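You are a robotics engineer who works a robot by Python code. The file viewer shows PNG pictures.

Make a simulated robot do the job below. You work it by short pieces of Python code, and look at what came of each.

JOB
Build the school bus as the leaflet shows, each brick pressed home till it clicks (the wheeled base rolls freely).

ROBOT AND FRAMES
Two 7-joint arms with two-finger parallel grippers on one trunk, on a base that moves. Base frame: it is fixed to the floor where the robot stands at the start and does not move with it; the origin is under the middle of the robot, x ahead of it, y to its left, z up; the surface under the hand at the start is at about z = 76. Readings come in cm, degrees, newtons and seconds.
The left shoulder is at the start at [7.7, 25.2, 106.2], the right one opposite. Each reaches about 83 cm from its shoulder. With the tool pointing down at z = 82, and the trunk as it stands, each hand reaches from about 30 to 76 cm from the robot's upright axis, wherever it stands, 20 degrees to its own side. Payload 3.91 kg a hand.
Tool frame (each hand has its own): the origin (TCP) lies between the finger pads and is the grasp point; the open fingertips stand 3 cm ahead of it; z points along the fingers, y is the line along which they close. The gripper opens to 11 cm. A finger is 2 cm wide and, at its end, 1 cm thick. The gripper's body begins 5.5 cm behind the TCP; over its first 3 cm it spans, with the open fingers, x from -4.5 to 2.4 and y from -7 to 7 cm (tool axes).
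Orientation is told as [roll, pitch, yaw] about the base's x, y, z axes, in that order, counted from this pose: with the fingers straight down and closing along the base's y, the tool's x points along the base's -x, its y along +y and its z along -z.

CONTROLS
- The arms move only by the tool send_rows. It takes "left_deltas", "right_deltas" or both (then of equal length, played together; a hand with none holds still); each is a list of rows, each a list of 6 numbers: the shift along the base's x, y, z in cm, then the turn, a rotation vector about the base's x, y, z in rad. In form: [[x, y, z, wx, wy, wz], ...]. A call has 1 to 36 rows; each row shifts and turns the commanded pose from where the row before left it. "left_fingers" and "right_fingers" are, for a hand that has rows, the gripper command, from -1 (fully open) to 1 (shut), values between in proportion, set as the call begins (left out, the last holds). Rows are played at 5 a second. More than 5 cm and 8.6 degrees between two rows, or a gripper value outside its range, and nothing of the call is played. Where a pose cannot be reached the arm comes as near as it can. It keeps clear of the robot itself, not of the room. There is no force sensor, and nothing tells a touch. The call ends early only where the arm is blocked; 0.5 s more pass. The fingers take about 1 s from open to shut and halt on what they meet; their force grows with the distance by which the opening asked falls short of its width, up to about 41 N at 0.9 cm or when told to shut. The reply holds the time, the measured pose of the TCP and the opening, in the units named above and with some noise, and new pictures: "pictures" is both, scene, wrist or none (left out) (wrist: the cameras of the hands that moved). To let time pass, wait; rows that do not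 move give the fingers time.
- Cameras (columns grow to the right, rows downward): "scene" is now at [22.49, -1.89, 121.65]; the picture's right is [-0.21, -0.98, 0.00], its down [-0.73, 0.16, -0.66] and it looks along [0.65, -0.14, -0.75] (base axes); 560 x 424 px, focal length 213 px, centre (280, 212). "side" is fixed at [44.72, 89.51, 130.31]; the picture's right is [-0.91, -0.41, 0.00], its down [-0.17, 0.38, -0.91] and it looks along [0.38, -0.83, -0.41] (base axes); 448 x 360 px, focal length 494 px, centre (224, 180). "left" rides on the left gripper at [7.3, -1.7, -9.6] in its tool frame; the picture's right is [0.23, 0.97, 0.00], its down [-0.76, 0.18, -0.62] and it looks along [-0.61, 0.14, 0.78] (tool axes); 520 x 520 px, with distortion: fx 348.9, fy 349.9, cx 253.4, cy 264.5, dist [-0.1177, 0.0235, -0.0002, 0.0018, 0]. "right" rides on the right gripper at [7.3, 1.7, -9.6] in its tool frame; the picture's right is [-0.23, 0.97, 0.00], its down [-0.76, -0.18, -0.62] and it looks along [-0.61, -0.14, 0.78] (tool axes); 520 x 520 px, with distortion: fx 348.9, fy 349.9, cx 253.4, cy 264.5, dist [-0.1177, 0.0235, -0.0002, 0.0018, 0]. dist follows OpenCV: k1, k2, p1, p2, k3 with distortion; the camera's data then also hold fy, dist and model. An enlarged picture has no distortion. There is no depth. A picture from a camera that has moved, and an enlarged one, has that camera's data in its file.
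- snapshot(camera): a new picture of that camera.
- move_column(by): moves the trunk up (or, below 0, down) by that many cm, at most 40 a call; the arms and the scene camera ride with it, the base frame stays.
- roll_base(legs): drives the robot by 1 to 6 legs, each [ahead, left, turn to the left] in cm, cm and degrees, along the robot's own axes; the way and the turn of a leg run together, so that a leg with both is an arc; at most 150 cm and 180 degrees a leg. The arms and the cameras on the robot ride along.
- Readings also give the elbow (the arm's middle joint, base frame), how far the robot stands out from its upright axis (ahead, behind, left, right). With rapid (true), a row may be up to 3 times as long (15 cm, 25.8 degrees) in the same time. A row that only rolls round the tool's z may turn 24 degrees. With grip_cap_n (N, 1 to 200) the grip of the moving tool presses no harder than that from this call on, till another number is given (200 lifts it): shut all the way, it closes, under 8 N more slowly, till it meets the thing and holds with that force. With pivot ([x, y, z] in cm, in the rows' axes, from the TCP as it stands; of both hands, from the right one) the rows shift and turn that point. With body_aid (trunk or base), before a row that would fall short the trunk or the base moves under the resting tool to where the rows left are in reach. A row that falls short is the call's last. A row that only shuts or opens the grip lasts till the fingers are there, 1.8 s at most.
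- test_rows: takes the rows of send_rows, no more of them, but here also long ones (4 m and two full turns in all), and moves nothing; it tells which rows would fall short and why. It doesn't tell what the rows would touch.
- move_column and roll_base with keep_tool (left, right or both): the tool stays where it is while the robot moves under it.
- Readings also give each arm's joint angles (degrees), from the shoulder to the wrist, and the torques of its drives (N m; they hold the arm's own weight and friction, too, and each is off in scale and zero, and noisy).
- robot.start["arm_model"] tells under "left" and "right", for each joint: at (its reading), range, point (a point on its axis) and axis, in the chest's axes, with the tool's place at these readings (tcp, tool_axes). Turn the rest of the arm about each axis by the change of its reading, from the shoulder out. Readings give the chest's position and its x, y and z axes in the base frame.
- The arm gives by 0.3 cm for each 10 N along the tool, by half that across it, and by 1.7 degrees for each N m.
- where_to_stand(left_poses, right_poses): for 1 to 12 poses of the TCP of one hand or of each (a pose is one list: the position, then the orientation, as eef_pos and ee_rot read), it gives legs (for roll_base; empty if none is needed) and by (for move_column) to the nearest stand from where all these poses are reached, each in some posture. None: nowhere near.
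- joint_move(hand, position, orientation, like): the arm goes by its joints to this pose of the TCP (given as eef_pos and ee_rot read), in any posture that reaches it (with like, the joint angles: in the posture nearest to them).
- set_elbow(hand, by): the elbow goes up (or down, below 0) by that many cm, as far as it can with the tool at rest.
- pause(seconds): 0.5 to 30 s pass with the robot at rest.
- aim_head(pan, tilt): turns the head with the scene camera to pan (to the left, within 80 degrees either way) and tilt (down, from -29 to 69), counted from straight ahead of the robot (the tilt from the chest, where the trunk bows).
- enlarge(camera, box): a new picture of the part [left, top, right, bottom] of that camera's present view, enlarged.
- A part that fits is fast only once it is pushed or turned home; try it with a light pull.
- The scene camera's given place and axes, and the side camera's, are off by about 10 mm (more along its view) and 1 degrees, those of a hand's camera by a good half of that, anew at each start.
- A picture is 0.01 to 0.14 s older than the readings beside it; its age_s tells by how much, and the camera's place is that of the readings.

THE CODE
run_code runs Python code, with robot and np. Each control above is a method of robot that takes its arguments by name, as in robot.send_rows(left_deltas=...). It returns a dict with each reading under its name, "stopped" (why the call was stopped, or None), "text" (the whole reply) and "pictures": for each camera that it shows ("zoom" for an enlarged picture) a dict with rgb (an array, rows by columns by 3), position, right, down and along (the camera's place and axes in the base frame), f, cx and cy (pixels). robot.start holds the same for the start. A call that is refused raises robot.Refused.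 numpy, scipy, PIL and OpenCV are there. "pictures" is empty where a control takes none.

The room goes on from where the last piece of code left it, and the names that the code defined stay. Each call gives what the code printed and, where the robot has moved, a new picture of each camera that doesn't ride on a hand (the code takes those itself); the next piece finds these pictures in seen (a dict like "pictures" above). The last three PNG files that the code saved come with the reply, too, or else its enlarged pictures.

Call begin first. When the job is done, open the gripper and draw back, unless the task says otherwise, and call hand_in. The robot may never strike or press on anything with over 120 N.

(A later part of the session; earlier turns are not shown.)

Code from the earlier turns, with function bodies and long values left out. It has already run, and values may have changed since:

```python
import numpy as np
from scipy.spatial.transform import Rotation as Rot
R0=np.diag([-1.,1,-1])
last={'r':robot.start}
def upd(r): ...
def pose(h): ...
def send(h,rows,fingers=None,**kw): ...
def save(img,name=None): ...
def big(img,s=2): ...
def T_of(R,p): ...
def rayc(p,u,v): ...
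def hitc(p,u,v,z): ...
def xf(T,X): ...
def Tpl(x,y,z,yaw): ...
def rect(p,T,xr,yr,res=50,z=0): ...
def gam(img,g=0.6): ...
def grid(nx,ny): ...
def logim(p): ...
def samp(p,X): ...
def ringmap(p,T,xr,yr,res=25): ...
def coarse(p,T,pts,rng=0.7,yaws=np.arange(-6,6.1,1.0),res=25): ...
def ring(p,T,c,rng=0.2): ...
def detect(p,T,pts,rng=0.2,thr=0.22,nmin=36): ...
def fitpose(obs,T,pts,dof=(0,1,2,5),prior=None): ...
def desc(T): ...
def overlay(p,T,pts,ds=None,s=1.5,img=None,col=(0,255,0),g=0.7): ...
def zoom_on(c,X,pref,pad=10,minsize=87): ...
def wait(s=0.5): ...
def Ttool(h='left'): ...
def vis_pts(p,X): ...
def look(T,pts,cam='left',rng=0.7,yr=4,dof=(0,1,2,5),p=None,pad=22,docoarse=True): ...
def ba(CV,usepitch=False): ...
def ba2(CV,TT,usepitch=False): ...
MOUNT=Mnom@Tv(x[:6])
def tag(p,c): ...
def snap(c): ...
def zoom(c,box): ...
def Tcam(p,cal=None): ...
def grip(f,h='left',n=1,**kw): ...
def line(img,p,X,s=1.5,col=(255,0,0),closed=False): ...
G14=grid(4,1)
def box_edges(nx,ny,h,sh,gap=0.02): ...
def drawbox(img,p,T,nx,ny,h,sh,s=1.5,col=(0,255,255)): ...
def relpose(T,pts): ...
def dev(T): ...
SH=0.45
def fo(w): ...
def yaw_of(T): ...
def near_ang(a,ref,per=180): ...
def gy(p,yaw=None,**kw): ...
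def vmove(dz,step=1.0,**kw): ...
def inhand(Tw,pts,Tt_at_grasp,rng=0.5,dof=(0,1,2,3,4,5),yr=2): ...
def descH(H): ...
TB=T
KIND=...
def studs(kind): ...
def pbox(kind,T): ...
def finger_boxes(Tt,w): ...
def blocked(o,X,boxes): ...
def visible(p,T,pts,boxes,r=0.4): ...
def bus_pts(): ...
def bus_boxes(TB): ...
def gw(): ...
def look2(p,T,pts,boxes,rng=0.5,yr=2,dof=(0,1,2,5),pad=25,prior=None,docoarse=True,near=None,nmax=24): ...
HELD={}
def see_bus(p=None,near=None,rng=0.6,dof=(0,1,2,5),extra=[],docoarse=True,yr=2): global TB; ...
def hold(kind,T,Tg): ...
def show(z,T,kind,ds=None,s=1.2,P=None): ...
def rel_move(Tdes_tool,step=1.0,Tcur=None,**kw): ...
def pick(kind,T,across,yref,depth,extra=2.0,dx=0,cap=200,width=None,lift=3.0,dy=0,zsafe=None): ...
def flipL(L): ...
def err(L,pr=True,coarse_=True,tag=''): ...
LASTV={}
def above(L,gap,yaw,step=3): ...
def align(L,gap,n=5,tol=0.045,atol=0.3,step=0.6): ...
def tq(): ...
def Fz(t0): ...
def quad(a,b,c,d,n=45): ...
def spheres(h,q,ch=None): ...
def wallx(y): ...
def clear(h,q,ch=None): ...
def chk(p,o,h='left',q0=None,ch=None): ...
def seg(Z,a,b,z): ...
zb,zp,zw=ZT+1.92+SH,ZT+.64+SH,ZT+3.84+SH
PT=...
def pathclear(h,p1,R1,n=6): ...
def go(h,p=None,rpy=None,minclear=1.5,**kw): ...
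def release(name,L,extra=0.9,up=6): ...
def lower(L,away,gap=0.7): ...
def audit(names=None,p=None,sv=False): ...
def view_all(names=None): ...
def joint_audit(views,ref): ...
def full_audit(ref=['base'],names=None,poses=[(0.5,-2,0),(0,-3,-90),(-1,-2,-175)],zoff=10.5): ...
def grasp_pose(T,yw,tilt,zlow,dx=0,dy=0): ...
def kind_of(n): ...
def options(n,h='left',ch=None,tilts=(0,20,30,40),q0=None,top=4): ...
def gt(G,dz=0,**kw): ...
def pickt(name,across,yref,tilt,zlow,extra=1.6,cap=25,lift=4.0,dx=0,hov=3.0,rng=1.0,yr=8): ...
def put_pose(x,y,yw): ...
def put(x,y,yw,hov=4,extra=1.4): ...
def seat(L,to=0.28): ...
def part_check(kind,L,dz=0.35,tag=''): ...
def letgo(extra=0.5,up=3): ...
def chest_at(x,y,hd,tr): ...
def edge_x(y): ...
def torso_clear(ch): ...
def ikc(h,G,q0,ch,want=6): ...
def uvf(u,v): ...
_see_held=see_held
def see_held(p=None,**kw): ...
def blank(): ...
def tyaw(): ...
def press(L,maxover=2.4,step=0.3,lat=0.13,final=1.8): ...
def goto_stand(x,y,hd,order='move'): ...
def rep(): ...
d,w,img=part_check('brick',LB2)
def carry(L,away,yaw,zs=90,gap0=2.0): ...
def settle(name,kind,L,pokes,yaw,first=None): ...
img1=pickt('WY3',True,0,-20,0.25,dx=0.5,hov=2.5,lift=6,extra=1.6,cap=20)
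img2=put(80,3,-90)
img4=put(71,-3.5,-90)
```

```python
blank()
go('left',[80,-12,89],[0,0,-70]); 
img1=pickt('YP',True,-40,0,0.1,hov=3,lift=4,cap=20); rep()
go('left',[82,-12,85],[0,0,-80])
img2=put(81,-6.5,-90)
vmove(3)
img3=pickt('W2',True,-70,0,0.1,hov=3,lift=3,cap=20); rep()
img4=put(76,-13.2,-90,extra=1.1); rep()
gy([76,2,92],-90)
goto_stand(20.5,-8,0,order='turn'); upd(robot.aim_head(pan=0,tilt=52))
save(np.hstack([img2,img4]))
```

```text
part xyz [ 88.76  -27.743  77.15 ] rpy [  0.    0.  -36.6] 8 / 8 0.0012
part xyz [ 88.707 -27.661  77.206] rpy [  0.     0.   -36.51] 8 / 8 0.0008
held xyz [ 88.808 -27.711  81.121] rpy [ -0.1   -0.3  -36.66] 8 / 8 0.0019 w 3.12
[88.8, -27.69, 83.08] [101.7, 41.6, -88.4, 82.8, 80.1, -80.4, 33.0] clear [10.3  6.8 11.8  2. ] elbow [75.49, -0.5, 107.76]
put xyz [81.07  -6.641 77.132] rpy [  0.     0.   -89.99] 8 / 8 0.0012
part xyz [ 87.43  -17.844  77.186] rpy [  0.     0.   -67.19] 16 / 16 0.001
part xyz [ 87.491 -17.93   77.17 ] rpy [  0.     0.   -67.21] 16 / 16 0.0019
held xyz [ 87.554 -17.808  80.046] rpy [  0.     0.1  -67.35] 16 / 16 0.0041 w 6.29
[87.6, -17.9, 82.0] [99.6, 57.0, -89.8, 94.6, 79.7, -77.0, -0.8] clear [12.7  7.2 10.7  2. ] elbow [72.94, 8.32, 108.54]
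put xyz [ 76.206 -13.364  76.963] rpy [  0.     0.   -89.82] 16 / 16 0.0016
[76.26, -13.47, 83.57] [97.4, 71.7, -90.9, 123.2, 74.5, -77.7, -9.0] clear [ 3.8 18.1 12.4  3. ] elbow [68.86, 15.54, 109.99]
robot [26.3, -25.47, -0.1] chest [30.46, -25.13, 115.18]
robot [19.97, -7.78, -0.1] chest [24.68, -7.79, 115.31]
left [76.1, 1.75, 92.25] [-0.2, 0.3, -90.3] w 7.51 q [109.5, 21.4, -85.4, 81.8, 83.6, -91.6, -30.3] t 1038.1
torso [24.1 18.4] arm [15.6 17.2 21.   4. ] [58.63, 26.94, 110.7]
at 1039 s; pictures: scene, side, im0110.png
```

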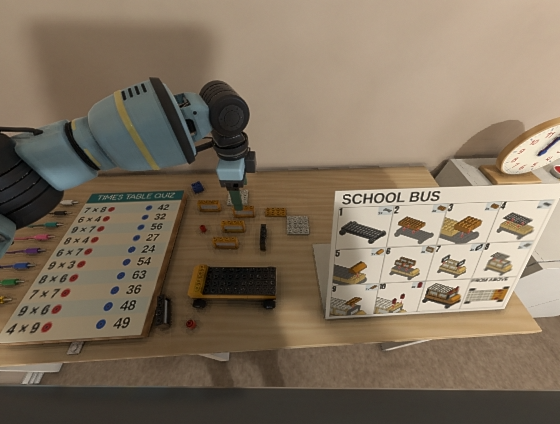

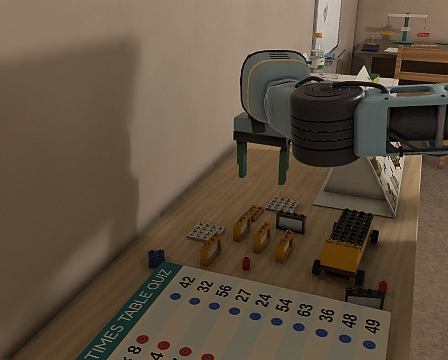

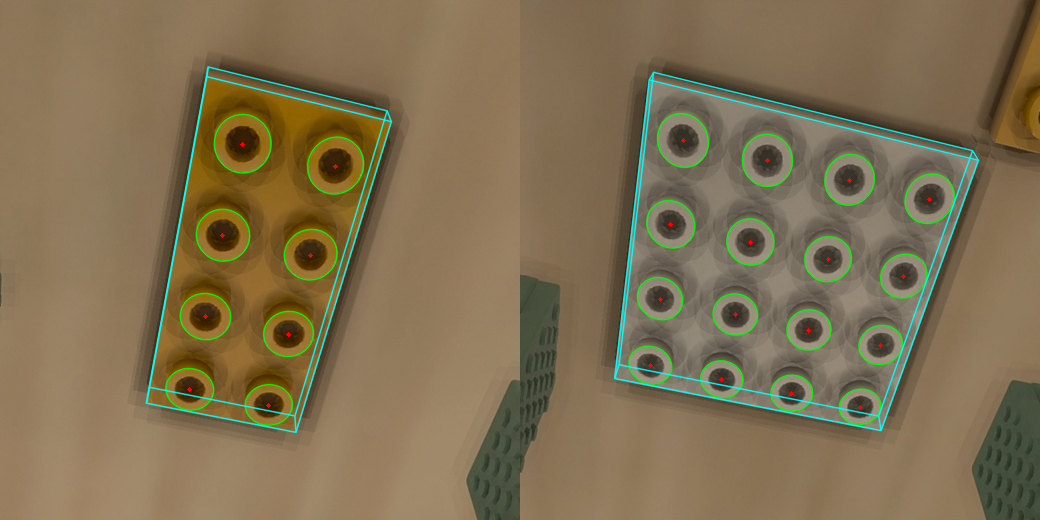

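```python
blank()
visible.__defaults__=(0.3,)
def finger_boxes(Tt,w):
    B=[]
    for s in(1,-1):
        B.append((Tt@Tpl(0,s*(w/2+.52),1.6,0),np.array([1.02,.5,1.42]))); B.append((Tt@Tpl(0,s*(w/2+.77),-3,0),np.array([1.05,.75,3.4])))
    B.append((Tt@Tpl(0,0,-8,0),np.array([2.3,7,2.5]))); return B
def see_held(p=None,**kw):
    if 'dof' in HELD: kw['dof']=HELD['dof']
    elif 'name' in HELD and 'dof' not in kw: kw['dof']=(0,1,2,5)
    return _see_held(p,**kw)
def pickw(name,across,yref,depth,extra=1.6,dx=0,lift=6,cap=200):
    HELD.clear(); T=PT[name]; kind='win'; pts=studs(kind); off=0 if across else 90; width=1.6 if across else 6.4
    yw=near_ang(yaw_of(T)+off,yref)
    def G(z): return grasp_pose(T,yw,0,z,dx)
    gt(G(T[2,3]+3.2),fingers=fo(max(width+extra,7))); wait()
    for it in range(3):
        T2,z,ds,rms,P=look2(snap('left'),T,pts,[],rng=[.8,.4,.3][it],yr=[4,1,1][it],pad=45); print('part',desc(T2),len(ds),'/',len(P),round(rms,4))
        if len(ds)<3 or rms>0.02 or abs(T2[2,3]-zw)>0.4: save(snap('left')['rgb']); raise Exception('part not found')
        T=T2; PT[name]=T; yw=near_ang(yaw_of(T)+off,yw)
        if it==0: gt(G(T[2,3]+0.6),fingers=fo(width+extra),step=1.5); wait()
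        if it==1: rel_move(G(T[2,3]-SH-depth),0.7); wait()
    H=np.linalg.inv(z['Tt'])@T; print('before',descH(H))
    D=T_of(R0,[0,0,0])@H; e=Rot.from_matrix(D[:3,:3]).as_euler('zyx',degrees=True)
    D=T_of(Rot.from_euler('zyx',[round(e[0]/90)*90,e[1],0],degrees=True).as_matrix(),[D[0,3],-0.005,D[2,3]])
    grip(1,grip_cap_n=cap); wait(); HELD.update(kind=kind,H=T_of(R0,[0,0,0])@D,dof=(0,1,2))
    vmove(lift); wait()
    T,z,ds,rms,P=see_held(); print(descH(HELD['H']),len(ds),'/',len(P),round(rms,4),'w',gw())
    return show(z,T,kind,ds,s=1)
gy([59,2,93],-70,fingers=-1); wait(); T,z,ds,rms,P=see_bus(); print(desc(T),len(ds),len(P),rms); img0=overlay(z,TB,P,ds,s=1)
assert len(ds)>=len(P)-2
ZW=6.42
gy([67,7,91],-90)
img1=pickw('WY2',True,-90,3.2)
LWA0=Tpl(-4.8,-2.4,ZW,0)
carry(LWA0,(0,0),-90,zs=92)
save(np.hstack([img0,img1,snap('left')['rgb']]))
```

```text
xyz [57.373  2.439 79.621] rpy [ 0.    0.   90.02] 41 42 0.004011809296827188
part xyz [68.994  6.856 80.416] rpy [  0.     0.   -90.02] 4 / 4 0.0022
part xyz [69.015  6.81  80.339] rpy [  0.     0.   -90.09] 4 / 4 0.002
part xyz [68.998  6.816 80.31 ] rpy [  0.     0.   -90.07] 4 / 4 0.0015
before in hand: xyz [ 0.076 -0.001  0.639] yaw 0.23 tilt(y,x) [ 0.2 -0.1]
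in hand: xyz [-0.03  -0.032  0.75 ] yaw 0.00 tilt(y,x) [ 0.2 -0. ] 3 / 3 0.0052 w 1.43
 d [-0.038  0.016  2.441] rot [ 0.1  -0.2   0.23] | n 3 21 / 21 rms 0.006 0.002 | bus [57.31  2.3  79.62] 89.97 | Hz -0.738
 d [0.055 0.035 1.951] rot [ 0.1  -0.2   0.21] | n 3 21 / 22 rms 0.003 0.003 | bus [57.33  2.34 79.65] 89.99 | Hz -0.741
 d [0.055 0.035 1.95 ] rot [ 0.1  -0.2   0.23] | n 3 21 / 22 rms 0.004 0.004 | bus [57.34  2.34 79.65] 89.97 | Hz -0.739
 d [ 0.039 -0.078  0.639] rot [ 0.1  -0.2   0.22] | n 3 20 / 21 rms 0.003 0.004 | bus [57.36  2.52 79.63] 89.98 | Hz -0.738
 d [ 0.039 -0.075  0.641] rot [ 0.1  -0.2   0.21] | n 3 20 / 21 rms 0.003 0.004 | bus [57.36  2.52 79.63] 89.99 | Hz -0.742
 d [0.032 0.076 0.748] rot [ 0.1  -0.2   0.23] | n 3 20 / 20 rms 0.004 0.003 | bus [57.26  2.38 79.57] 89.97 | Hz -0.737
 d [-0.069 -0.029  0.645] rot [ 0.1  -0.2   0.23] | n 3 20 / 20 rms 0.004 0.004 | bus [57.22  2.4  79.65] 89.97 | Hz -0.737
 d [ 0.037 -0.022  0.653] rot [ 0.1  -0.2   0.22] | n 3 20 / 20 rms 0.003 0.004 | bus [57.29  2.33 79.62] 89.98 | Hz -0.743
aligned True
at 1061 s; pictures: scene, side, im0112.png
```

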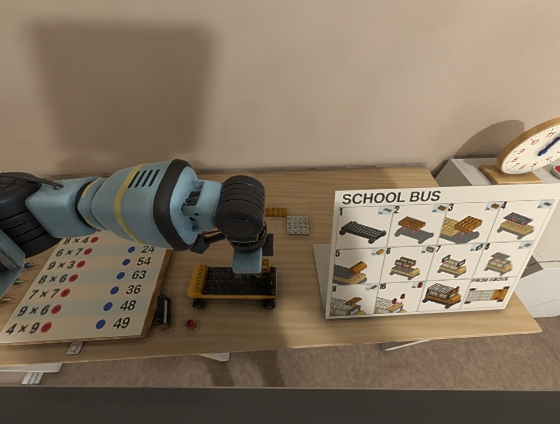

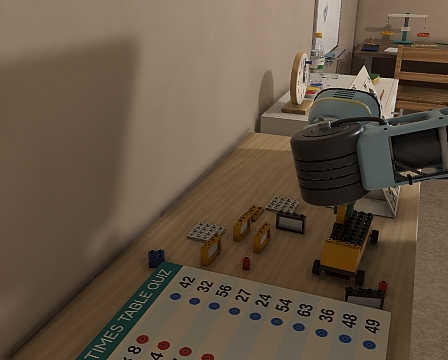

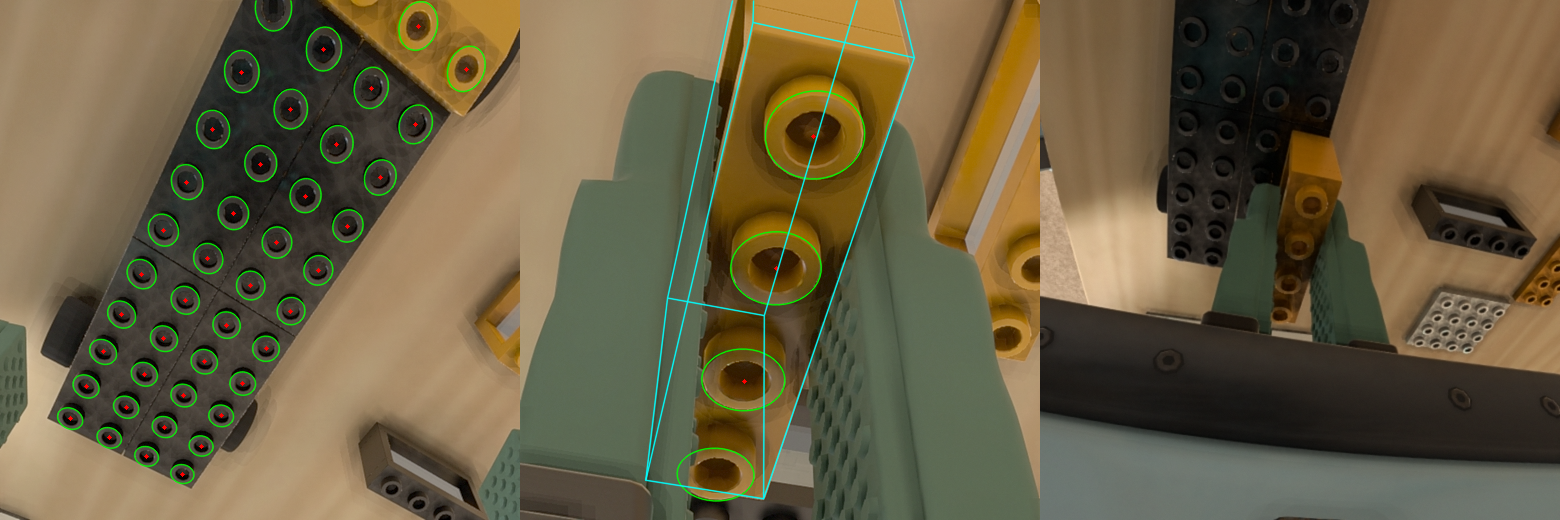

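```python
blank()
Hpre=T_of(R0,[0,0,0])@T_of(Rot.from_euler('zyx',[0,0.2,0],degrees=True).as_matrix(),[0.076,-0.005,0.639])
p=snap('left'); Tt=p['Tt']
z=zoom_on('left',xf(Tt@HELD['H'],[[-3.2,-.8,-4.3],[-3.2,.8,-4.3],[-3.2,-.8,0],[-3.2,.8,0],[-2,0,0]]),p,pad=12); img=big(gam(z['rgb'],.7),2)
drawbox(img,z,Tt@HELD['H'],4,1,3.84,SH,s=2,col=(0,255,255)); drawbox(img,z,Tt@Hpre,4,1,3.84,SH,s=2,col=(255,0,0))
z2=zoom_on('left',xf(Tt@Hpre,G14),p,pad=35)
for H in(Hpre,HELD['H']):
    print([None if (d:=ring(z2,Tt@H,c,0.15)) is None else ((d[0]-c)[:2].round(3).tolist(),np.round(d[2],3).tolist(),int(d[3])) for c in G14])
save(img)
```

```text
[([-0.038, -0.02], [0.276, 0.483], 48), ([-0.039, -0.01], [0.274, 0.482], 53), ([0.002, 0.0], [0.301, 0.461], 68), ([0.012, 0.006], [0.301, 0.473], 57)]
[([0.005, -0.011], [0.273, 0.478], 48), ([-0.015, -0.001], [0.27, 0.478], 54), ([0.008, 0.01], [0.298, 0.457], 70), ([0.002, 0.015], [0.298, 0.471], 53)]
at 1061 s; pictures: im0114.png
```

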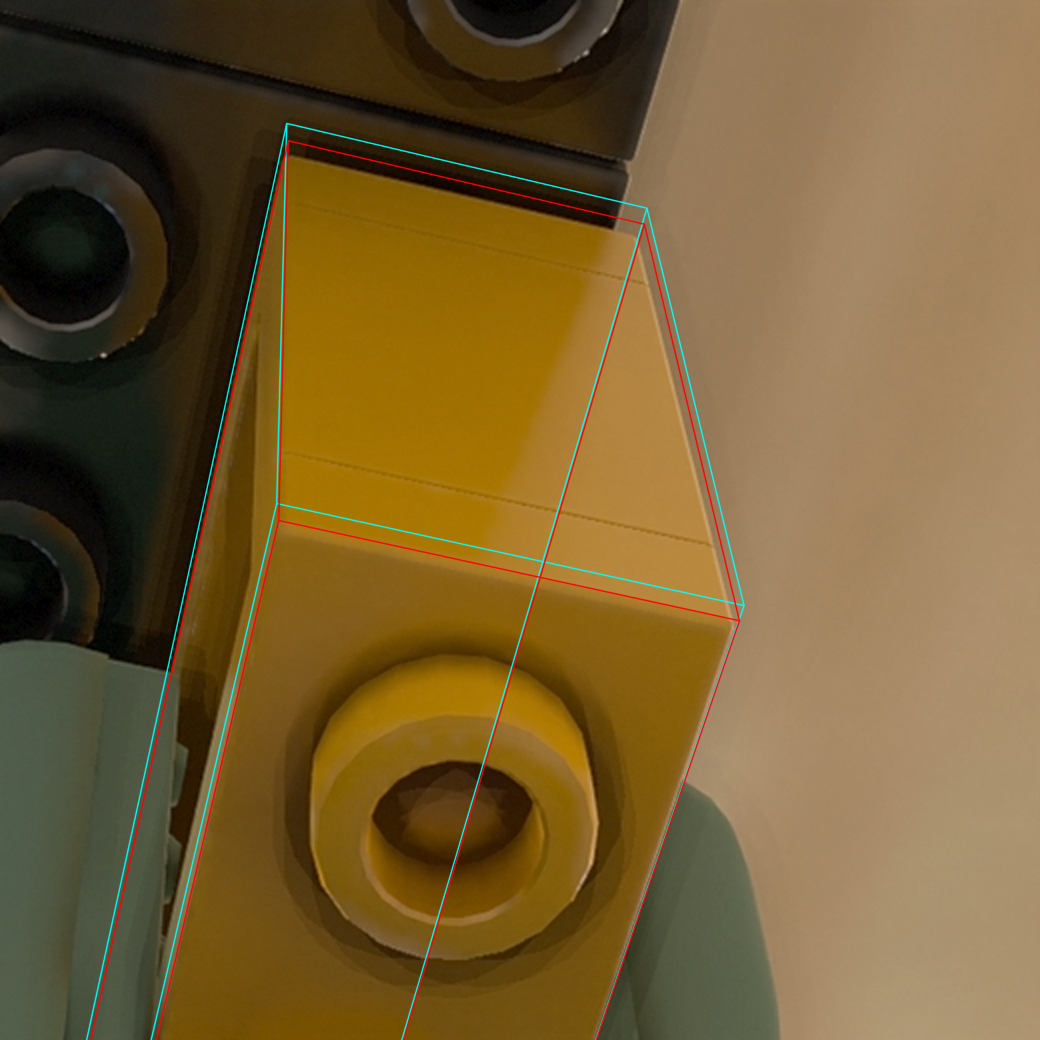

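```python
blank()
def see_held(p=None,**kw):
    if 'bias' in HELD:
        p=p or snap('left'); Ht=HELD['H'].copy(); HELD['H']=HELD['Hraw'].copy(); kw['dof']=(0,1,2); kw['docoarse']=False
        T,z,ds,rms,P=_see_held(p,**kw); Hn=HELD['H']; HELD['moved']=Hn[:3,3]-HELD['Hraw'][:3,3]
        # only a shift across the line of sight is trusted
        v=HELD['Hraw'][:3,3]-MOUNT[:3,3]; v/=np.linalg.norm(v); m=HELD['moved']-v*(HELD['moved']@v); HELD['slip']=m
        HELD['H']=HELD['bias'].copy()
        if np.linalg.norm(m)>0.05: HELD['H'][2,3]+=m[2]/(1-v[2]**2); print('   part moved in hand',m.round(3))
        return p['Tt']@HELD['H'],z,ds,rms,P
    if 'dof' in HELD: kw['dof']=HELD['dof']
    elif 'name' in HELD and 'dof' not in kw: kw['dof']=(0,1,2,5)
    return _see_held(p,**kw)
Ht=Hpre.copy(); Ht[0,3]-=0.04
HELD['Hraw']=HELD['H'].copy(); HELD['bias']=Ht; HELD['H']=Ht.copy()
print(align(LWA0,0.65))
ok=press(LWA0,final=1.6); print(ok)
p=snap('left'); Tt=p['Tt']
z=zoom_on('left',xf(Tt@HELD['H'],[[-3.2,-.8,-4.3],[-3.2,.8,-4.3],[-3.2,-.8,0],[-3.2,.8,0],[-2,0,0]]),p,pad=12); img=big(gam(z['rgb'],.7),1.3)
drawbox(img,z,TB@LWA0,4,1,3.84,SH,s=1.3); save(img)
```

```text
d [-0.103 -0.051  0.547] rot [ 0.1  -0.2   0.22] | n 3 20 / 21 rms 0.004 0.003 | bus [57.29  2.33 79.62] 89.98 | Hz -0.639
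 d [-0.003  0.02   0.692] rot [ 0.1  -0.2   0.23] | n 3 20 / 21 rms 0.003 0.003 | bus [57.25  2.45 79.71] 89.97 | Hz -0.639
True
  cmd 0.15 d [-0.022  0.112  0.458] rot [-0.1  -0.4   0.25] F [-1. -0.  6.] slip 0.00 bus [57.31  2.19 79.54] True
  cmd -0.15 d [-0.023  0.129  0.454] rot [-0.3  -0.4   0.24] F [-1. -1. 11.] slip 0.00 bus [57.31  2.13 79.54] True
  cmd -0.45 d [-0.023  0.135  0.448] rot [-0.4  -0.3   0.22] F [-3. -1. 17.] slip 0.00 bus [57.32  2.14 79.54] True
unloaded d [-0.01   0.109  0.468] rot [0.   0.   0.22] | n 3 20 / 21 rms 0.004 0.003 | bus [57.31  2.23 79.54] 89.98 | Hz -0.639
False
at 1067 s; pictures: scene, side, im0116.png
```

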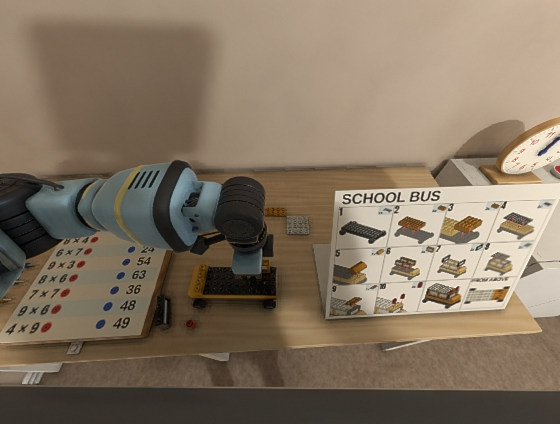

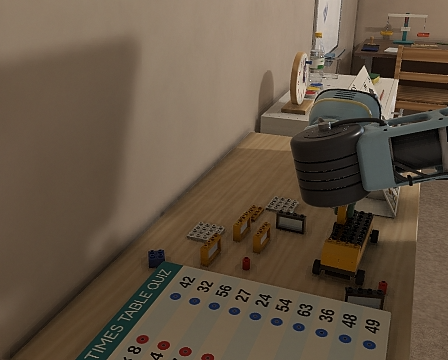

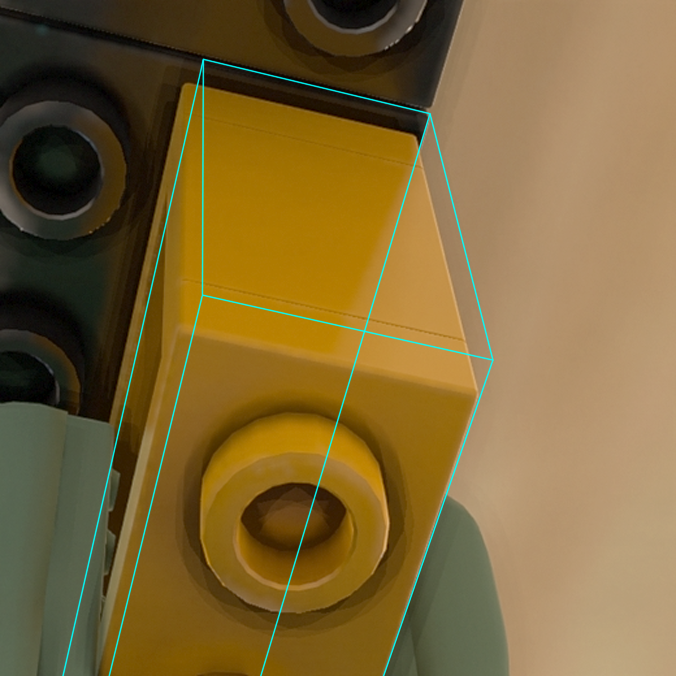

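```python
blank()
def enter(L,n=10,zin=0.40,cmd0=0.28):
    """bring the held part into the lead-in of the studs, with light contact only"""
    for i in range(n):
        d,w,ok=err(L,coarse_=False,tag='enter')
        if not ok: raise Exception('bad view')
        hb=KIND[HELD['kind']][2]+SH; db=d[:2]+hb*np.radians([-w[1],w[0]])*(1 if HELD['kind']=='win' else 0)
        if d[2]<zin and np.abs(db).max()<0.075: return True
        if np.abs(db).max()>0.06:
            c=TB[:3,:3]@np.r_[-db*np.where(np.abs(db)>0.04,0.8,0),0]; up=0
            if enter.down: up=0.25; enter.down=False
            if up: vmove(up); 
            send('left',[[float(c[0]),float(c[1]),0,0,0,0]]); wait(); continue
        if enter.down: vmove(-0.1)
        else: vmove(-(d[2]-cmd0),step=0.12); enter.down=True
        wait()
    return False
def press(L,maxover=2.4,step=0.3,lat=0.13,final=1.8):
    enter.down=False
    if not enter(L): print('not entered'); return False
    d,w,ok=err(L,pr=False,coarse_=False); t0=tq(); cmd=min(d[2],0.28); Hz0=HELD['H'][2,3]; res=False; s=step
    while True:
        vmove(-s,step=.3); cmd-=s
        wait(); d,w,ok=err(L,pr=False,coarse_=False); slip=Hz0-HELD['H'][2,3]
        print('  cmd %.2f'%cmd,'d',d.round(3),'rot',w.round(2),'F',Fz(t0).round(0),'slip %.2f'%slip,'bus',TB[:3,3].round(2),ok)
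        if not ok or np.abs(d[:2]).max()>lat or slip>0.15 or np.abs(w[:2]).max()>2.5: break
        if d[2]<0.1 and d[2]-cmd>final-.15: res=True;break
        if d[2]-cmd>maxover: break
        s=step if d[2]>0.1 else min(0.6,final-(d[2]-cmd))
    up=d[2]-cmd-slip; vmove(max(up-0.05,0),step=.4); wait(); d,w,ok=err(L,coarse_=False,tag='unloaded')
    return res
vmove(0.2); wait()
ok=press(LWA0,final=1.6); print(ok)
def edgeview(L):
    p=snap('left'); Tt=p['Tt']
    z=zoom_on('left',xf(Tt@HELD['H'],[[-3.2,-.8,-4.3],[-3.2,.8,-4.3],[-3.2,-.8,0],[-3.2,.8,0],[-2,0,0]] if (Tt@HELD['H'])[:3,0]@Tt[:3,0]<0 else [[3.2,-.8,-4.3],[3.2,.8,-4.3],[3.2,-.8,0],[3.2,.8,0],[2,0,0]]),p,pad=12); img=gam(z['rgb'],.7)
    drawbox(img,z,TB@L,4,1,3.84,SH,s=1); return img
save(edgeview(LWA0))
```

```text
enter d [0.003 0.055 0.626] rot [0.   0.   0.23] | n 3 20 / 21 rms 0.003 0.003 | bus [57.29  2.23 79.57] 89.97 | Hz -0.639
enter d [0.002 0.08  0.452] rot [-0.1  -0.1   0.23] | n 3 20 / 21 rms 0.004 0.003 | bus [57.31  2.25 79.78] 89.97 | Hz -0.639
enter d [ 0.012 -0.032  0.568] rot [0.   0.   0.24] | n 3 20 / 21 rms 0.004 0.003 | bus [57.34  2.42 79.82] 89.96 | Hz -0.639
enter d [-0.01   0.008  0.374] rot [-0.2  -0.1   0.05] | n 3 20 / 21 rms 0.003 0.002 | bus [57.36  2.45 79.66] 90.15 | Hz -0.639
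  cmd -0.02 d [-0.004 -0.01   0.316] rot [0.   0.   0.04] F [-4.  0.  6.] slip 0.00 bus [57.36  2.24 79.51] True
  cmd -0.32 d [-0.006 -0.01   0.045] rot [0.   0.   0.04] F [-2. -0.  6.] slip 0.00 bus [57.38  2.25 79.63] True
  cmd -0.92 d [-0.022 -0.005  0.025] rot [-0.1  -0.2   0.06] F [-4. -2. 15.] slip 0.00 bus [57.37  2.05 79.75] True
  cmd -1.52 d [-0.023  0.001  0.02 ] rot [-0.4  -0.    0.02] F [-5. -0. 27.] slip 0.00 bus [57.38  2.03 79.75] True
unloaded d [-0.023 -0.005  0.024] rot [-0.3  -0.    0.07] | n 3 20 / 22 rms 0.005 0.003 | bus [57.34  2.3  79.79] 90.13 | Hz -0.639
True
at 1079 s; pictures: scene, side, im0118.png
```

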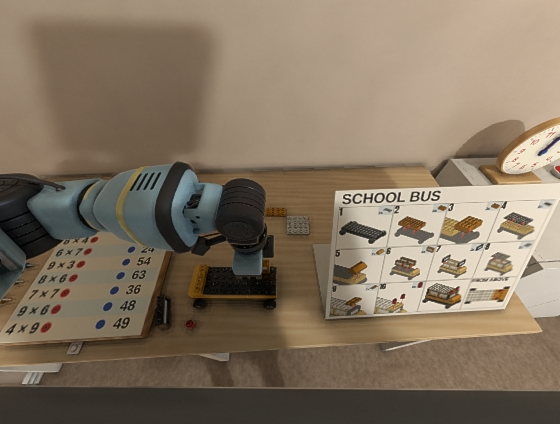

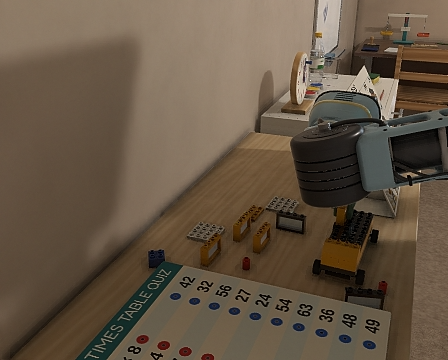

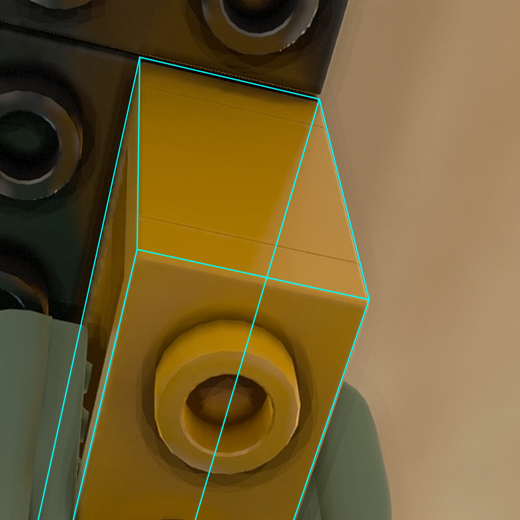

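```python
blank()
release('WA0',LWA0,up=6)
_pickw=pickw
def pickw(name,across,yref,depth,extra=1.6,dx=0,lift=6,cap=200):
    HELD.clear(); T=PT[name]; kind='win'; pts=studs(kind); off=0 if across else 90; width=1.6 if across else 6.4
    yw=near_ang(yaw_of(T)+off,yref)
    def G(z): return grasp_pose(T,yw,0,z,dx)
    gt(G(T[2,3]+3.2),fingers=fo(max(width+extra,7))); wait()
    for it in range(3):
        T2,z,ds,rms,P=look2(snap('left'),T,pts,[],rng=[.8,.4,.3][it],yr=[4,1,1][it],pad=45); print('part',desc(T2),len(ds),'/',len(P),round(rms,4))
        if len(ds)<3 or rms>0.02 or abs(T2[2,3]-zw)>0.4: save(snap('left')['rgb']); raise Exception('part not found')
        T=T2; PT[name]=T; yw=near_ang(yaw_of(T)+off,yw)
        if it==0: gt(G(T[2,3]+0.6),fingers=fo(width+extra),step=1.5); wait()
        if it==1: rel_move(G(T[2,3]-SH-depth),0.7); wait()
    H=np.linalg.inv(z['Tt'])@T; print('before',descH(H))
    D=T_of(R0,[0,0,0])@H; e=Rot.from_matrix(D[:3,:3]).as_euler('zyx',degrees=True); y90=round(e[0]/90)*90
    Rp=Rot.from_matrix(D[:3,:3]@Rot.from_euler('z',-e[0],degrees=True).as_matrix()).as_rotvec()
    D=T_of(Rot.from_rotvec([0,Rp[1],0]).as_matrix()@Rot.from_euler('z',y90,degrees=True).as_matrix(),[D[0,3]+(0.02 if across else 0),-0.005,D[2,3]])
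    grip(1,grip_cap_n=cap); wait(); Hb=T_of(R0,[0,0,0])@D; HELD.update(kind=kind,H=Hb.copy(),dof=(0,1,2))
    vmove(lift); wait()
    T,z,ds,rms,P=see_held(); print(descH(HELD['H']),len(ds),'/',len(P),round(rms,4),'w',gw())
    if np.linalg.norm(HELD['H'][:3,3]-Hb[:3,3])>0.3: save(show(z,T,kind,ds,s=1)); raise Exception('moved at the grip')
    if across: HELD['Hraw']=HELD['H'].copy(); HELD['bias']=Hb; HELD['H']=Hb.copy()
    return show(z,z['Tt']@HELD['H'],kind,ds,s=1)
gy([70,4,93],-90)
img1=pickw('WY4',True,-90,3.2)
LWA1=Tpl(1.6,-2.4,ZW,0)
carry(LWA1,(0.3,0),-90,zs=93,gap0=4.7)
ok=press(LWA1,final=1.6); print(ok)
img2=edgeview(LWA1)
if ok: release('WA1',LWA1,up=6)
save(np.hstack([img1,img2]))
```

```text
part xyz [74.53   5.456 80.308] rpy [  0.    0.  -89.9] 4 / 4 0.0008
part xyz [74.472  5.478 80.384] rpy [  0.     0.   -89.81] 4 / 4 0.0012
part xyz [74.428  5.387 80.258] rpy [  0.     0.   -89.89] 4 / 4 0.0014
before in hand: xyz [0.216 0.116 0.557] yaw 0.01 tilt(y,x) [0.3 0.1]
in hand: xyz [ 0.184 -0.026  0.609] yaw -0.00 tilt(y,x) [ 0.3 -0. ] 3 / 3 0.0022 w 1.44
 d [-0.015  0.021  5.012] rot [ 0.1  -0.2  -0.18] | n 3 24 / 24 rms 0.004 0.006 | bus [57.45  2.25 79.62] 90.38 | Hz -0.557
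 d [-0.02   0.023  4.71 ] rot [ 0.1  -0.2  -0.19] | n 3 23 / 23 rms 0.003 0.004 | bus [57.33  2.28 79.53] 90.39 | Hz -0.557
 d [-0.019  0.02   4.71 ] rot [ 0.1  -0.2  -0.18] | n 3 24 / 24 rms 0.004 0.004 | bus [57.33  2.28 79.53] 90.38 | Hz -0.557
 d [-0.161 -0.021  0.696] rot [ 0.1  -0.2  -0.21] | n 3 22 / 22 rms 0.003 0.004 | bus [57.43  2.27 79.65] 90.41 | Hz -0.557
 d [ 0.139 -0.022  0.697] rot [ 0.1  -0.2  -0.21] | n 3 21 / 21 rms 0.004 0.006 | bus [57.43  2.27 79.65] 90.41 | Hz -0.557
 d [ 0.04  -0.023  0.702] rot [ 0.1  -0.2  -0.21] | n 3 21 / 21 rms 0.004 0.004 | bus [57.41  2.22 79.68] 90.41 | Hz -0.557
aligned True
enter d [ 0.039 -0.024  0.698] rot [ 0.1  -0.2  -0.21] | n 3 21 / 21 rms 0.003 0.004 | bus [57.4   2.22 79.68] 90.41 | Hz -0.557
enter d [0.003 0.002 0.351] rot [ 0.3  -0.   -0.09] | n 3 21 / 21 rms 0.004 0.003 | bus [57.36  2.37 79.71] 90.19 | Hz -0.557
  cmd -0.02 d [ 0.01  -0.002  0.303] rot [ 0.3   0.1  -0.18] F [-2. -1.  5.] slip 0.00 bus [57.47  2.22 79.68] True
  cmd -0.32 d [ 0.009 -0.009  0.011] rot [ 0.4   0.1  -0.19] F [-2. -1.  6.] slip 0.00 bus [57.33  2.18 79.72] True
  cmd -0.92 d [ 0.008 -0.019  0.008] rot [ 0.4  0.1 -0.2] F [-3. -1. 15.] slip 0.00 bus [57.4   2.04 79.68] True
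  cmd -1.52 d [ 0.008 -0.005  0.014] rot [-0.2   0.1  -0.24] F [-2. -2. 25.] slip 0.00 bus [57.29  1.96 79.56] True
unloaded d [ 0.009 -0.025  0.01 ] rot [ 0.1   0.1  -0.22] | n 3 22 / 22 rms 0.003 0.003 | bus [57.44  2.12 79.71] 90.22 | Hz -0.557
True
at 1109 s; pictures: scene, side, im0120.png
```

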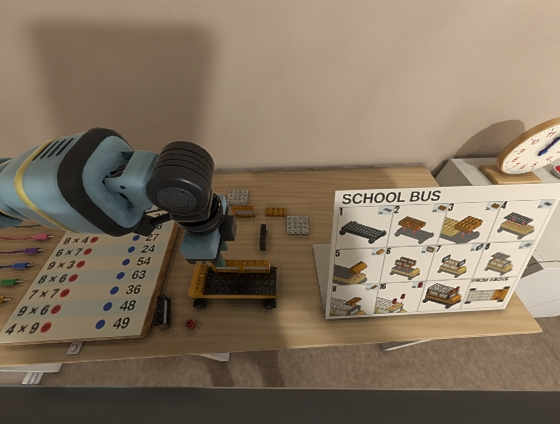

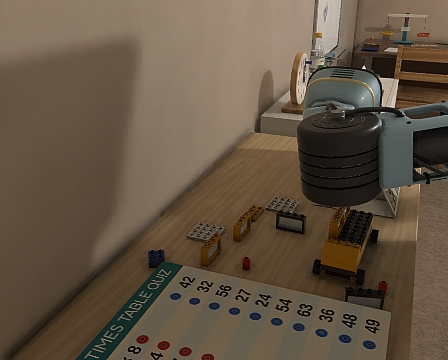

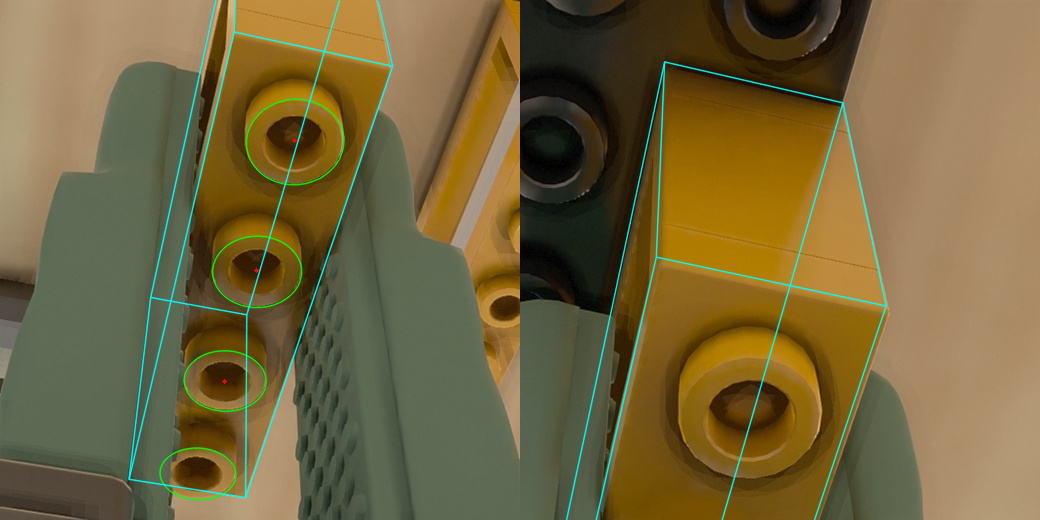

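```python
blank()
imgs=[]
for nm,src,L,away in [('WB0','WY3',Tpl(-4.8,2.4,ZW,0),(0,0)),('WB1','WY1',Tpl(1.6,2.4,ZW,0),(0.3,0))]:
    vmove(max(0.1,94-pose('left')[0][2]),step=2); gy([PT[src][0,3]-6,PT[src][1,3],94],-90)
    img1=pickw(src,True,-90,3.2)
    carry(L,away,-90,zs=93.5,gap0=4.7)
    ok=press(L,final=1.6); print(nm,ok)
    imgs.append(edgeview(L))
    if not ok: break
    release(nm,L,up=6)
save(np.hstack(imgs))
```

```text
part xyz [79.914  2.941 80.319] rpy [  0.     0.   -89.39] 4 / 4 0.0021
part xyz [79.873  3.06  80.282] rpy [  0.     0.   -89.46] 4 / 4 0.0013
part xyz [79.783  2.985 80.232] rpy [  0.     0.   -89.44] 4 / 4 0.0025
before in hand: xyz [-0.086  0.015  0.672] yaw 0.06 tilt(y,x) [-0.1 -0.1]
in hand: xyz [-0.041 -0.019  0.683] yaw 0.00 tilt(y,x) [-0.1 -0. ] 3 / 3 0.003 w 1.41
 d [-0.025 -0.181  5.305] rot [-0.1   0.5  -0.17] | n 3 20 / 20 rms 0.005 0.006 | bus [57.27  2.1  79.6 ] 90.37 | Hz -0.672
 d [-0.088 -0.012  4.692] rot [-0.   -0.2  -0.11] | n 3 18 / 19 rms 0.004 0.009 | bus [57.42  2.22 79.65] 90.21 | Hz -0.672
 d [-0.09  -0.011  4.698] rot [-0.   -0.2  -0.12] | n 3 20 / 20 rms 0.005 0.009 | bus [57.43  2.22 79.64] 90.22 | Hz -0.672
 d [-0.064  0.004  0.698] rot [-0.   -0.2  -0.12] | n 3 19 / 19 rms 0.005 0.009 | bus [57.32  2.26 79.59] 90.22 | Hz -0.672
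 d [-0.065  0.004  0.692] rot [-0.   -0.2  -0.12] | n 3 19 / 19 rms 0.005 0.01 | bus [57.32  2.26 79.59] 90.22 | Hz -0.672
 d [0.054 0.017 0.689] rot [-0.2  -0.1  -0.12] | n 3 19 / 19 rms 0.005 0.007 | bus [57.31  2.16 79.62] 90.22 | Hz -0.672
aligned True
enter d [0.052 0.013 0.685] rot [-0.2  -0.1  -0.13] | n 3 18 / 18 rms 0.005 0.008 | bus [57.31  2.16 79.63] 90.22 | Hz -0.672
enter d [0.036 0.001 0.372] rot [-0.2  -0.1  -0.09] | n 3 18 / 18 rms 0.005 0.008 | bus [57.3   2.08 79.67] 90.19 | Hz -0.672
  cmd -0.02 d [0.043 0.007 0.324] rot [-0.3   0.   -0.09] F [-0.  1.  4.] slip 0.00 bus [57.3   2.04 79.67] True
  cmd -0.32 d [ 0.047 -0.017  0.051] rot [-0.   -0.   -0.16] F [-3.  2.  6.] slip 0.00 bus [57.36  2.11 79.67] True
  cmd -0.92 d [0.068 0.003 0.027] rot [-0.3   0.3  -0.19] F [-4.  1. 17.] slip 0.00 bus [57.35  1.99 79.67] True
  cmd -1.52 d [0.077 0.009 0.021] rot [-0.5   0.4  -0.22] F [-2. -0. 26.] slip 0.00 bus [57.33  2.06 79.69] True
unloaded d [ 0.069 -0.01   0.039] rot [-0.1   0.3  -0.22] | n 3 17 / 17 rms 0.005 0.008 | bus [57.34  2.27 79.68] 90.32 | Hz -0.672
WB0 True
part xyz [81.99  13.856 80.29 ] rpy [  0.     0.   -89.78] 4 / 4 0.0014
part xyz [82.042 13.993 80.477] rpy [  0.     0.   -89.71] 4 / 4 0.001
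part xyz [82.064 14.049 80.383] rpy [  0.     0.   -89.81] 4 / 4 0.0012
before in hand: xyz [0.101 0.005 0.613] yaw -0.31 tilt(y,x) [ 0.  -0.1]
in hand: xyz [ 0.088 -0.02   0.64 ] yaw 0.00 tilt(y,x) [0. 0.] 3 / 3 0.0029 w 1.43
 d [0.173 0.079 4.913] rot [ 0.1  -0.   -0.35] | n 3 13 / 13 rms 0.004 0.007 | bus [57.36  2.08 79.57] 90.35 | Hz -0.613
 d [ 0.006 -0.084  4.657] rot [ 0.   -0.1   0.19] | n 3 13 / 13 rms 0.004 0.004 | bus [57.39  2.28 79.6 ] 90.41 | Hz -0.613
 d [ 0.004 -0.087  4.655] rot [ 0.   -0.1   0.21] | n 3 13 / 13 rms 0.004 0.006 | bus [57.38  2.28 79.6 ] 90.39 | Hz -0.613
 d [ 0.028 -0.094  0.694] rot [ 0.   -0.1   0.19] | n 3 13 / 13 rms 0.004 0.007 | bus [57.34  2.2  79.65] 90.41 | Hz -0.613
 d [ 0.326 -0.094  0.692] rot [ 0.  -0.1  0.2] | n 3 13 / 13 rms 0.003 0.008 | bus [57.34  2.2  79.65] 90.4 | Hz -0.613
 d [0.027 0.056 0.706] rot [ 0.  -0.1  0.2] | n 3 15 / 15 rms 0.004 0.006 | bus [57.29  2.15 79.75] 90.5 | Hz -0.613
aligned True
enter d [0.027 0.058 0.708] rot [ 0.   -0.1   0.18] | n 3 14 / 14 rms 0.004 0.007 | bus [57.29  2.15 79.74] 90.52 | Hz -0.613
enter d [ 0.017 -0.011  0.34 ] rot [-0.1  -0.1   0.11] | n 3 13 / 13 rms 0.004 0.007 | bus [57.42  2.01 79.76] 90.49 | Hz -0.613
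  cmd -0.02 d [ 0.024 -0.008  0.317] rot [-0.1  -0.    0.08] F [-0. -1.  4.] slip 0.00 bus [57.41  2.02 79.77] True
  cmd -0.32 d [ 0.027 -0.004  0.031] rot [-0.1  -0.    0.06] F [-0. -0.  6.] slip 0.00 bus [57.28  2.02 79.67] True
  cmd -0.92 d [0.025 0.001 0.025] rot [-0.2  -0.    0.06] F [ 2. -1. 19.] slip 0.00 bus [57.28  1.97 79.68] True
  cmd -1.52 d [0.021 0.004 0.006] rot [-0.6  -0.    0.09] F [-0. -1. 28.] slip 0.00 bus [57.28  1.99 79.69] True
unloaded d [ 0.017 -0.026  0.024] rot [-0.1  -0.1   0.08] | n 3 13 / 13 rms 0.004 0.006 | bus [57.38  2.09 79.69] 90.52 | Hz -0.613
WB1 True
at 1170 s; pictures: scene, side, im0122.png
```

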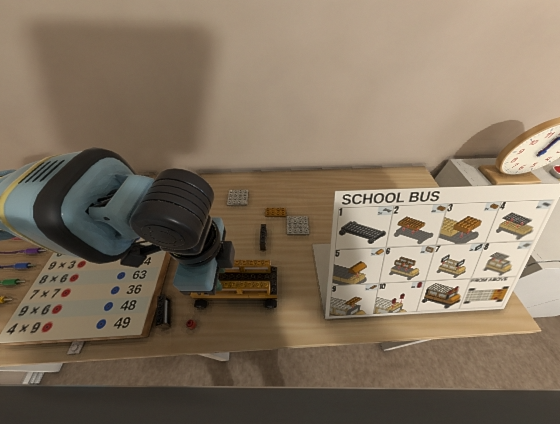

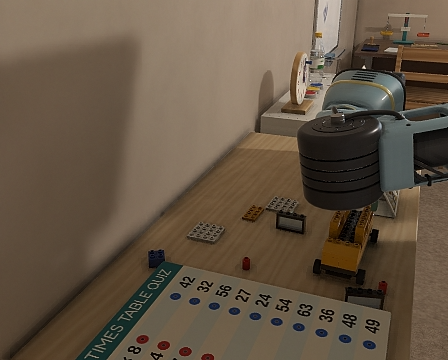

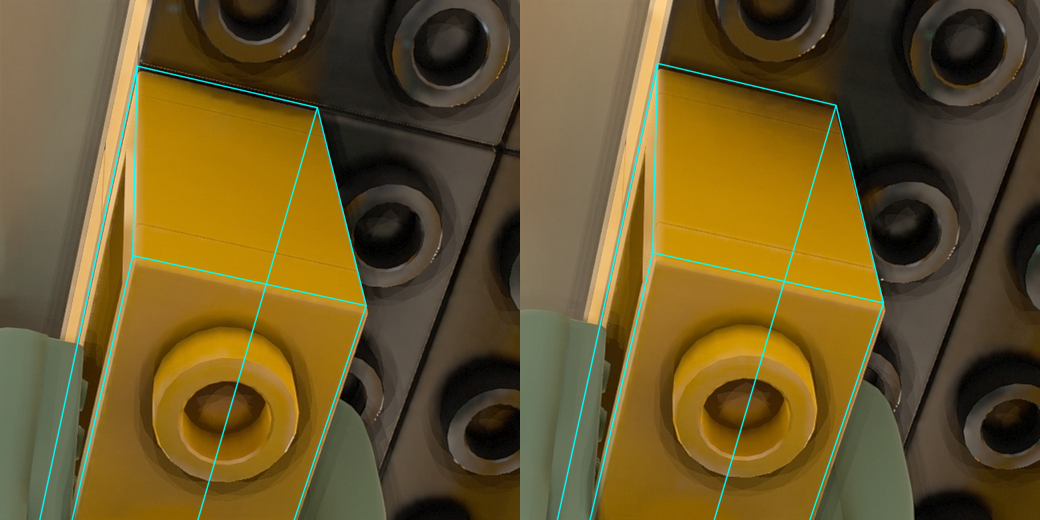

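```python
blank()
vmove(2)
full_audit(ref=['KA0','KA1','KB0','KB1','SL'],poses=[(1,0,0),(0,0,-90),(0,-1,-175)],zoff=15.5)
gy([66,8,96],-90)
ps=snap('scene'); z=zoom_on('scene',xf(TB,[[-11,5,-3],[11,-4,7],[11,5,-3],[-11,-4,7]]),ps,pad=4,minsize=60); save(big(z['rgb'],1.6))
```

```text
rms 0.0053
WA0 d [ 0.003 -0.017  0.011] rot [ 0.01 -0.09  0.07] corner z [0.006 0.006 0.016 0.016]
WA1 d [-0.004 -0.032 -0.007] rot [ 0.01  0.23 -0.12] corner z [ 0.006  0.006 -0.02  -0.02 ]
WB0 d [ 0.    -0.01   0.023] rot [-0.03 -0.04  0.01] corner z [0.022 0.021 0.026 0.025]
WB1 d [-0.006 -0.029  0.001] rot [ 0.05 -0.08 -0.09] corner z [-0.004 -0.002  0.005  0.006]
at 1184 s; pictures: scene, side, im0124.png
```

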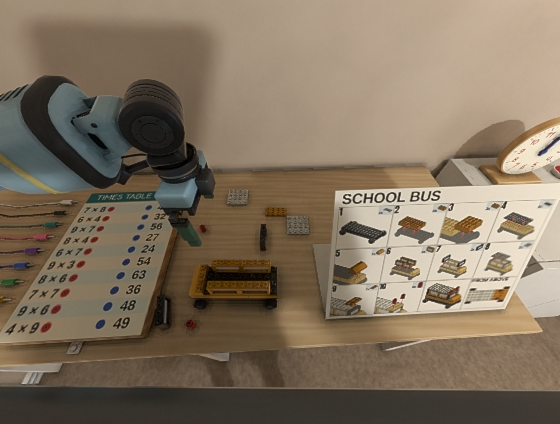

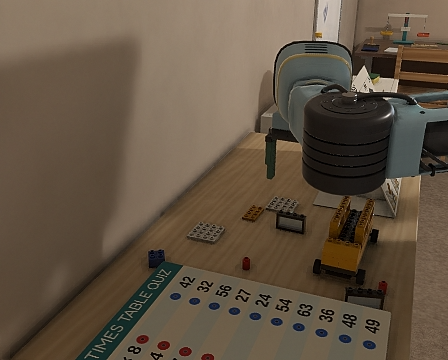

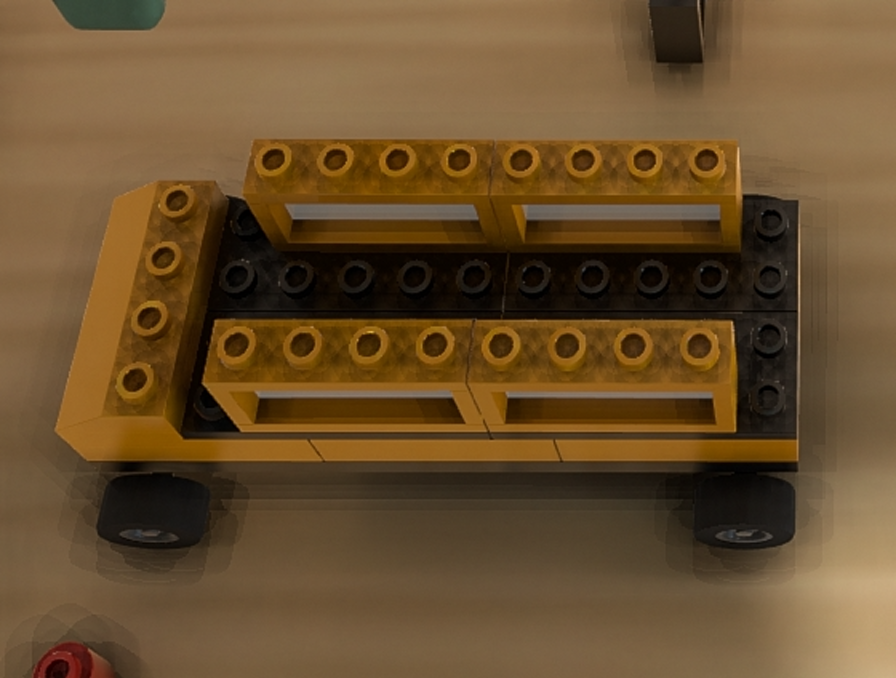

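```python
blank()
gy([69,-1,92],0)
img1=pickw('WK1',True,0,2.6)
LWR=Tpl(-8.8,0,ZW,90)
gy([66,-3,93.5],0)
carry(LWR,(-0.3,0),0,zs=93.5,gap0=4.7)
save(np.hstack([img1,overlay(LASTV['zb'],TB,LASTV['Pb'],LASTV['db'],s=1),snap('left')['rgb']]))
```

```text
part xyz [70.879 -3.41  80.22 ] rpy [   0.      0.   -179.78] 4 / 4 0.0005
part xyz [70.887 -3.412 80.388] rpy [   0.     0.  -179.7] 4 / 4 0.0011
part xyz [70.894 -3.434 80.45 ] rpy [   0.      0.   -179.64] 4 / 4 0.0014
before in hand: xyz [ 0.003 -0.035  0.15 ] yaw 179.96 tilt(y,x) [0.  0.2]
in hand: xyz [ 0.001 -0.013  0.159] yaw 180.00 tilt(y,x) [ 0. -0.] 3 / 3 0.002 w 1.46
 d [0.097 0.067 4.927] rot [ 0.    0.2  -0.11] | n 3 24 / 24 rms 0.0 0.01 | bus [57.29  2.03 79.77] 90.51 | Hz -0.15
 d [-0.003 -0.029  4.723] rot [ 0.    0.2  -0.13] | n 3 24 / 24 rms 0.0 0.01 | bus [57.32  2.01 79.77] 90.53 | Hz -0.15
 d [-0.005 -0.03   4.723] rot [ 0.   0.2 -0.1] | n 3 24 / 24 rms 0.0 0.007 | bus [57.32  2.01 79.77] 90.5 | Hz -0.15
 d [-0.012  0.017  0.796] rot [ 0.    0.2  -0.09] | n 3 19 / 19 rms 0.001 0.009 | bus [57.27  2.01 79.6 ] 90.49 | Hz -0.15
 d [-0.311  0.016  0.794] rot [ 0.    0.2  -0.09] | n 3 19 / 19 rms 0.0 0.009 | bus [57.27  2.01 79.61] 90.49 | Hz -0.15
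 d [-0.055  0.014  0.699] rot [ 0.    0.2  -0.09] | n 3 19 / 20 rms 0.001 0.008 | bus [57.29  2.09 79.7 ] 90.49 | Hz -0.15
aligned True
at 1202 s; pictures: scene, side, im0126.png
```

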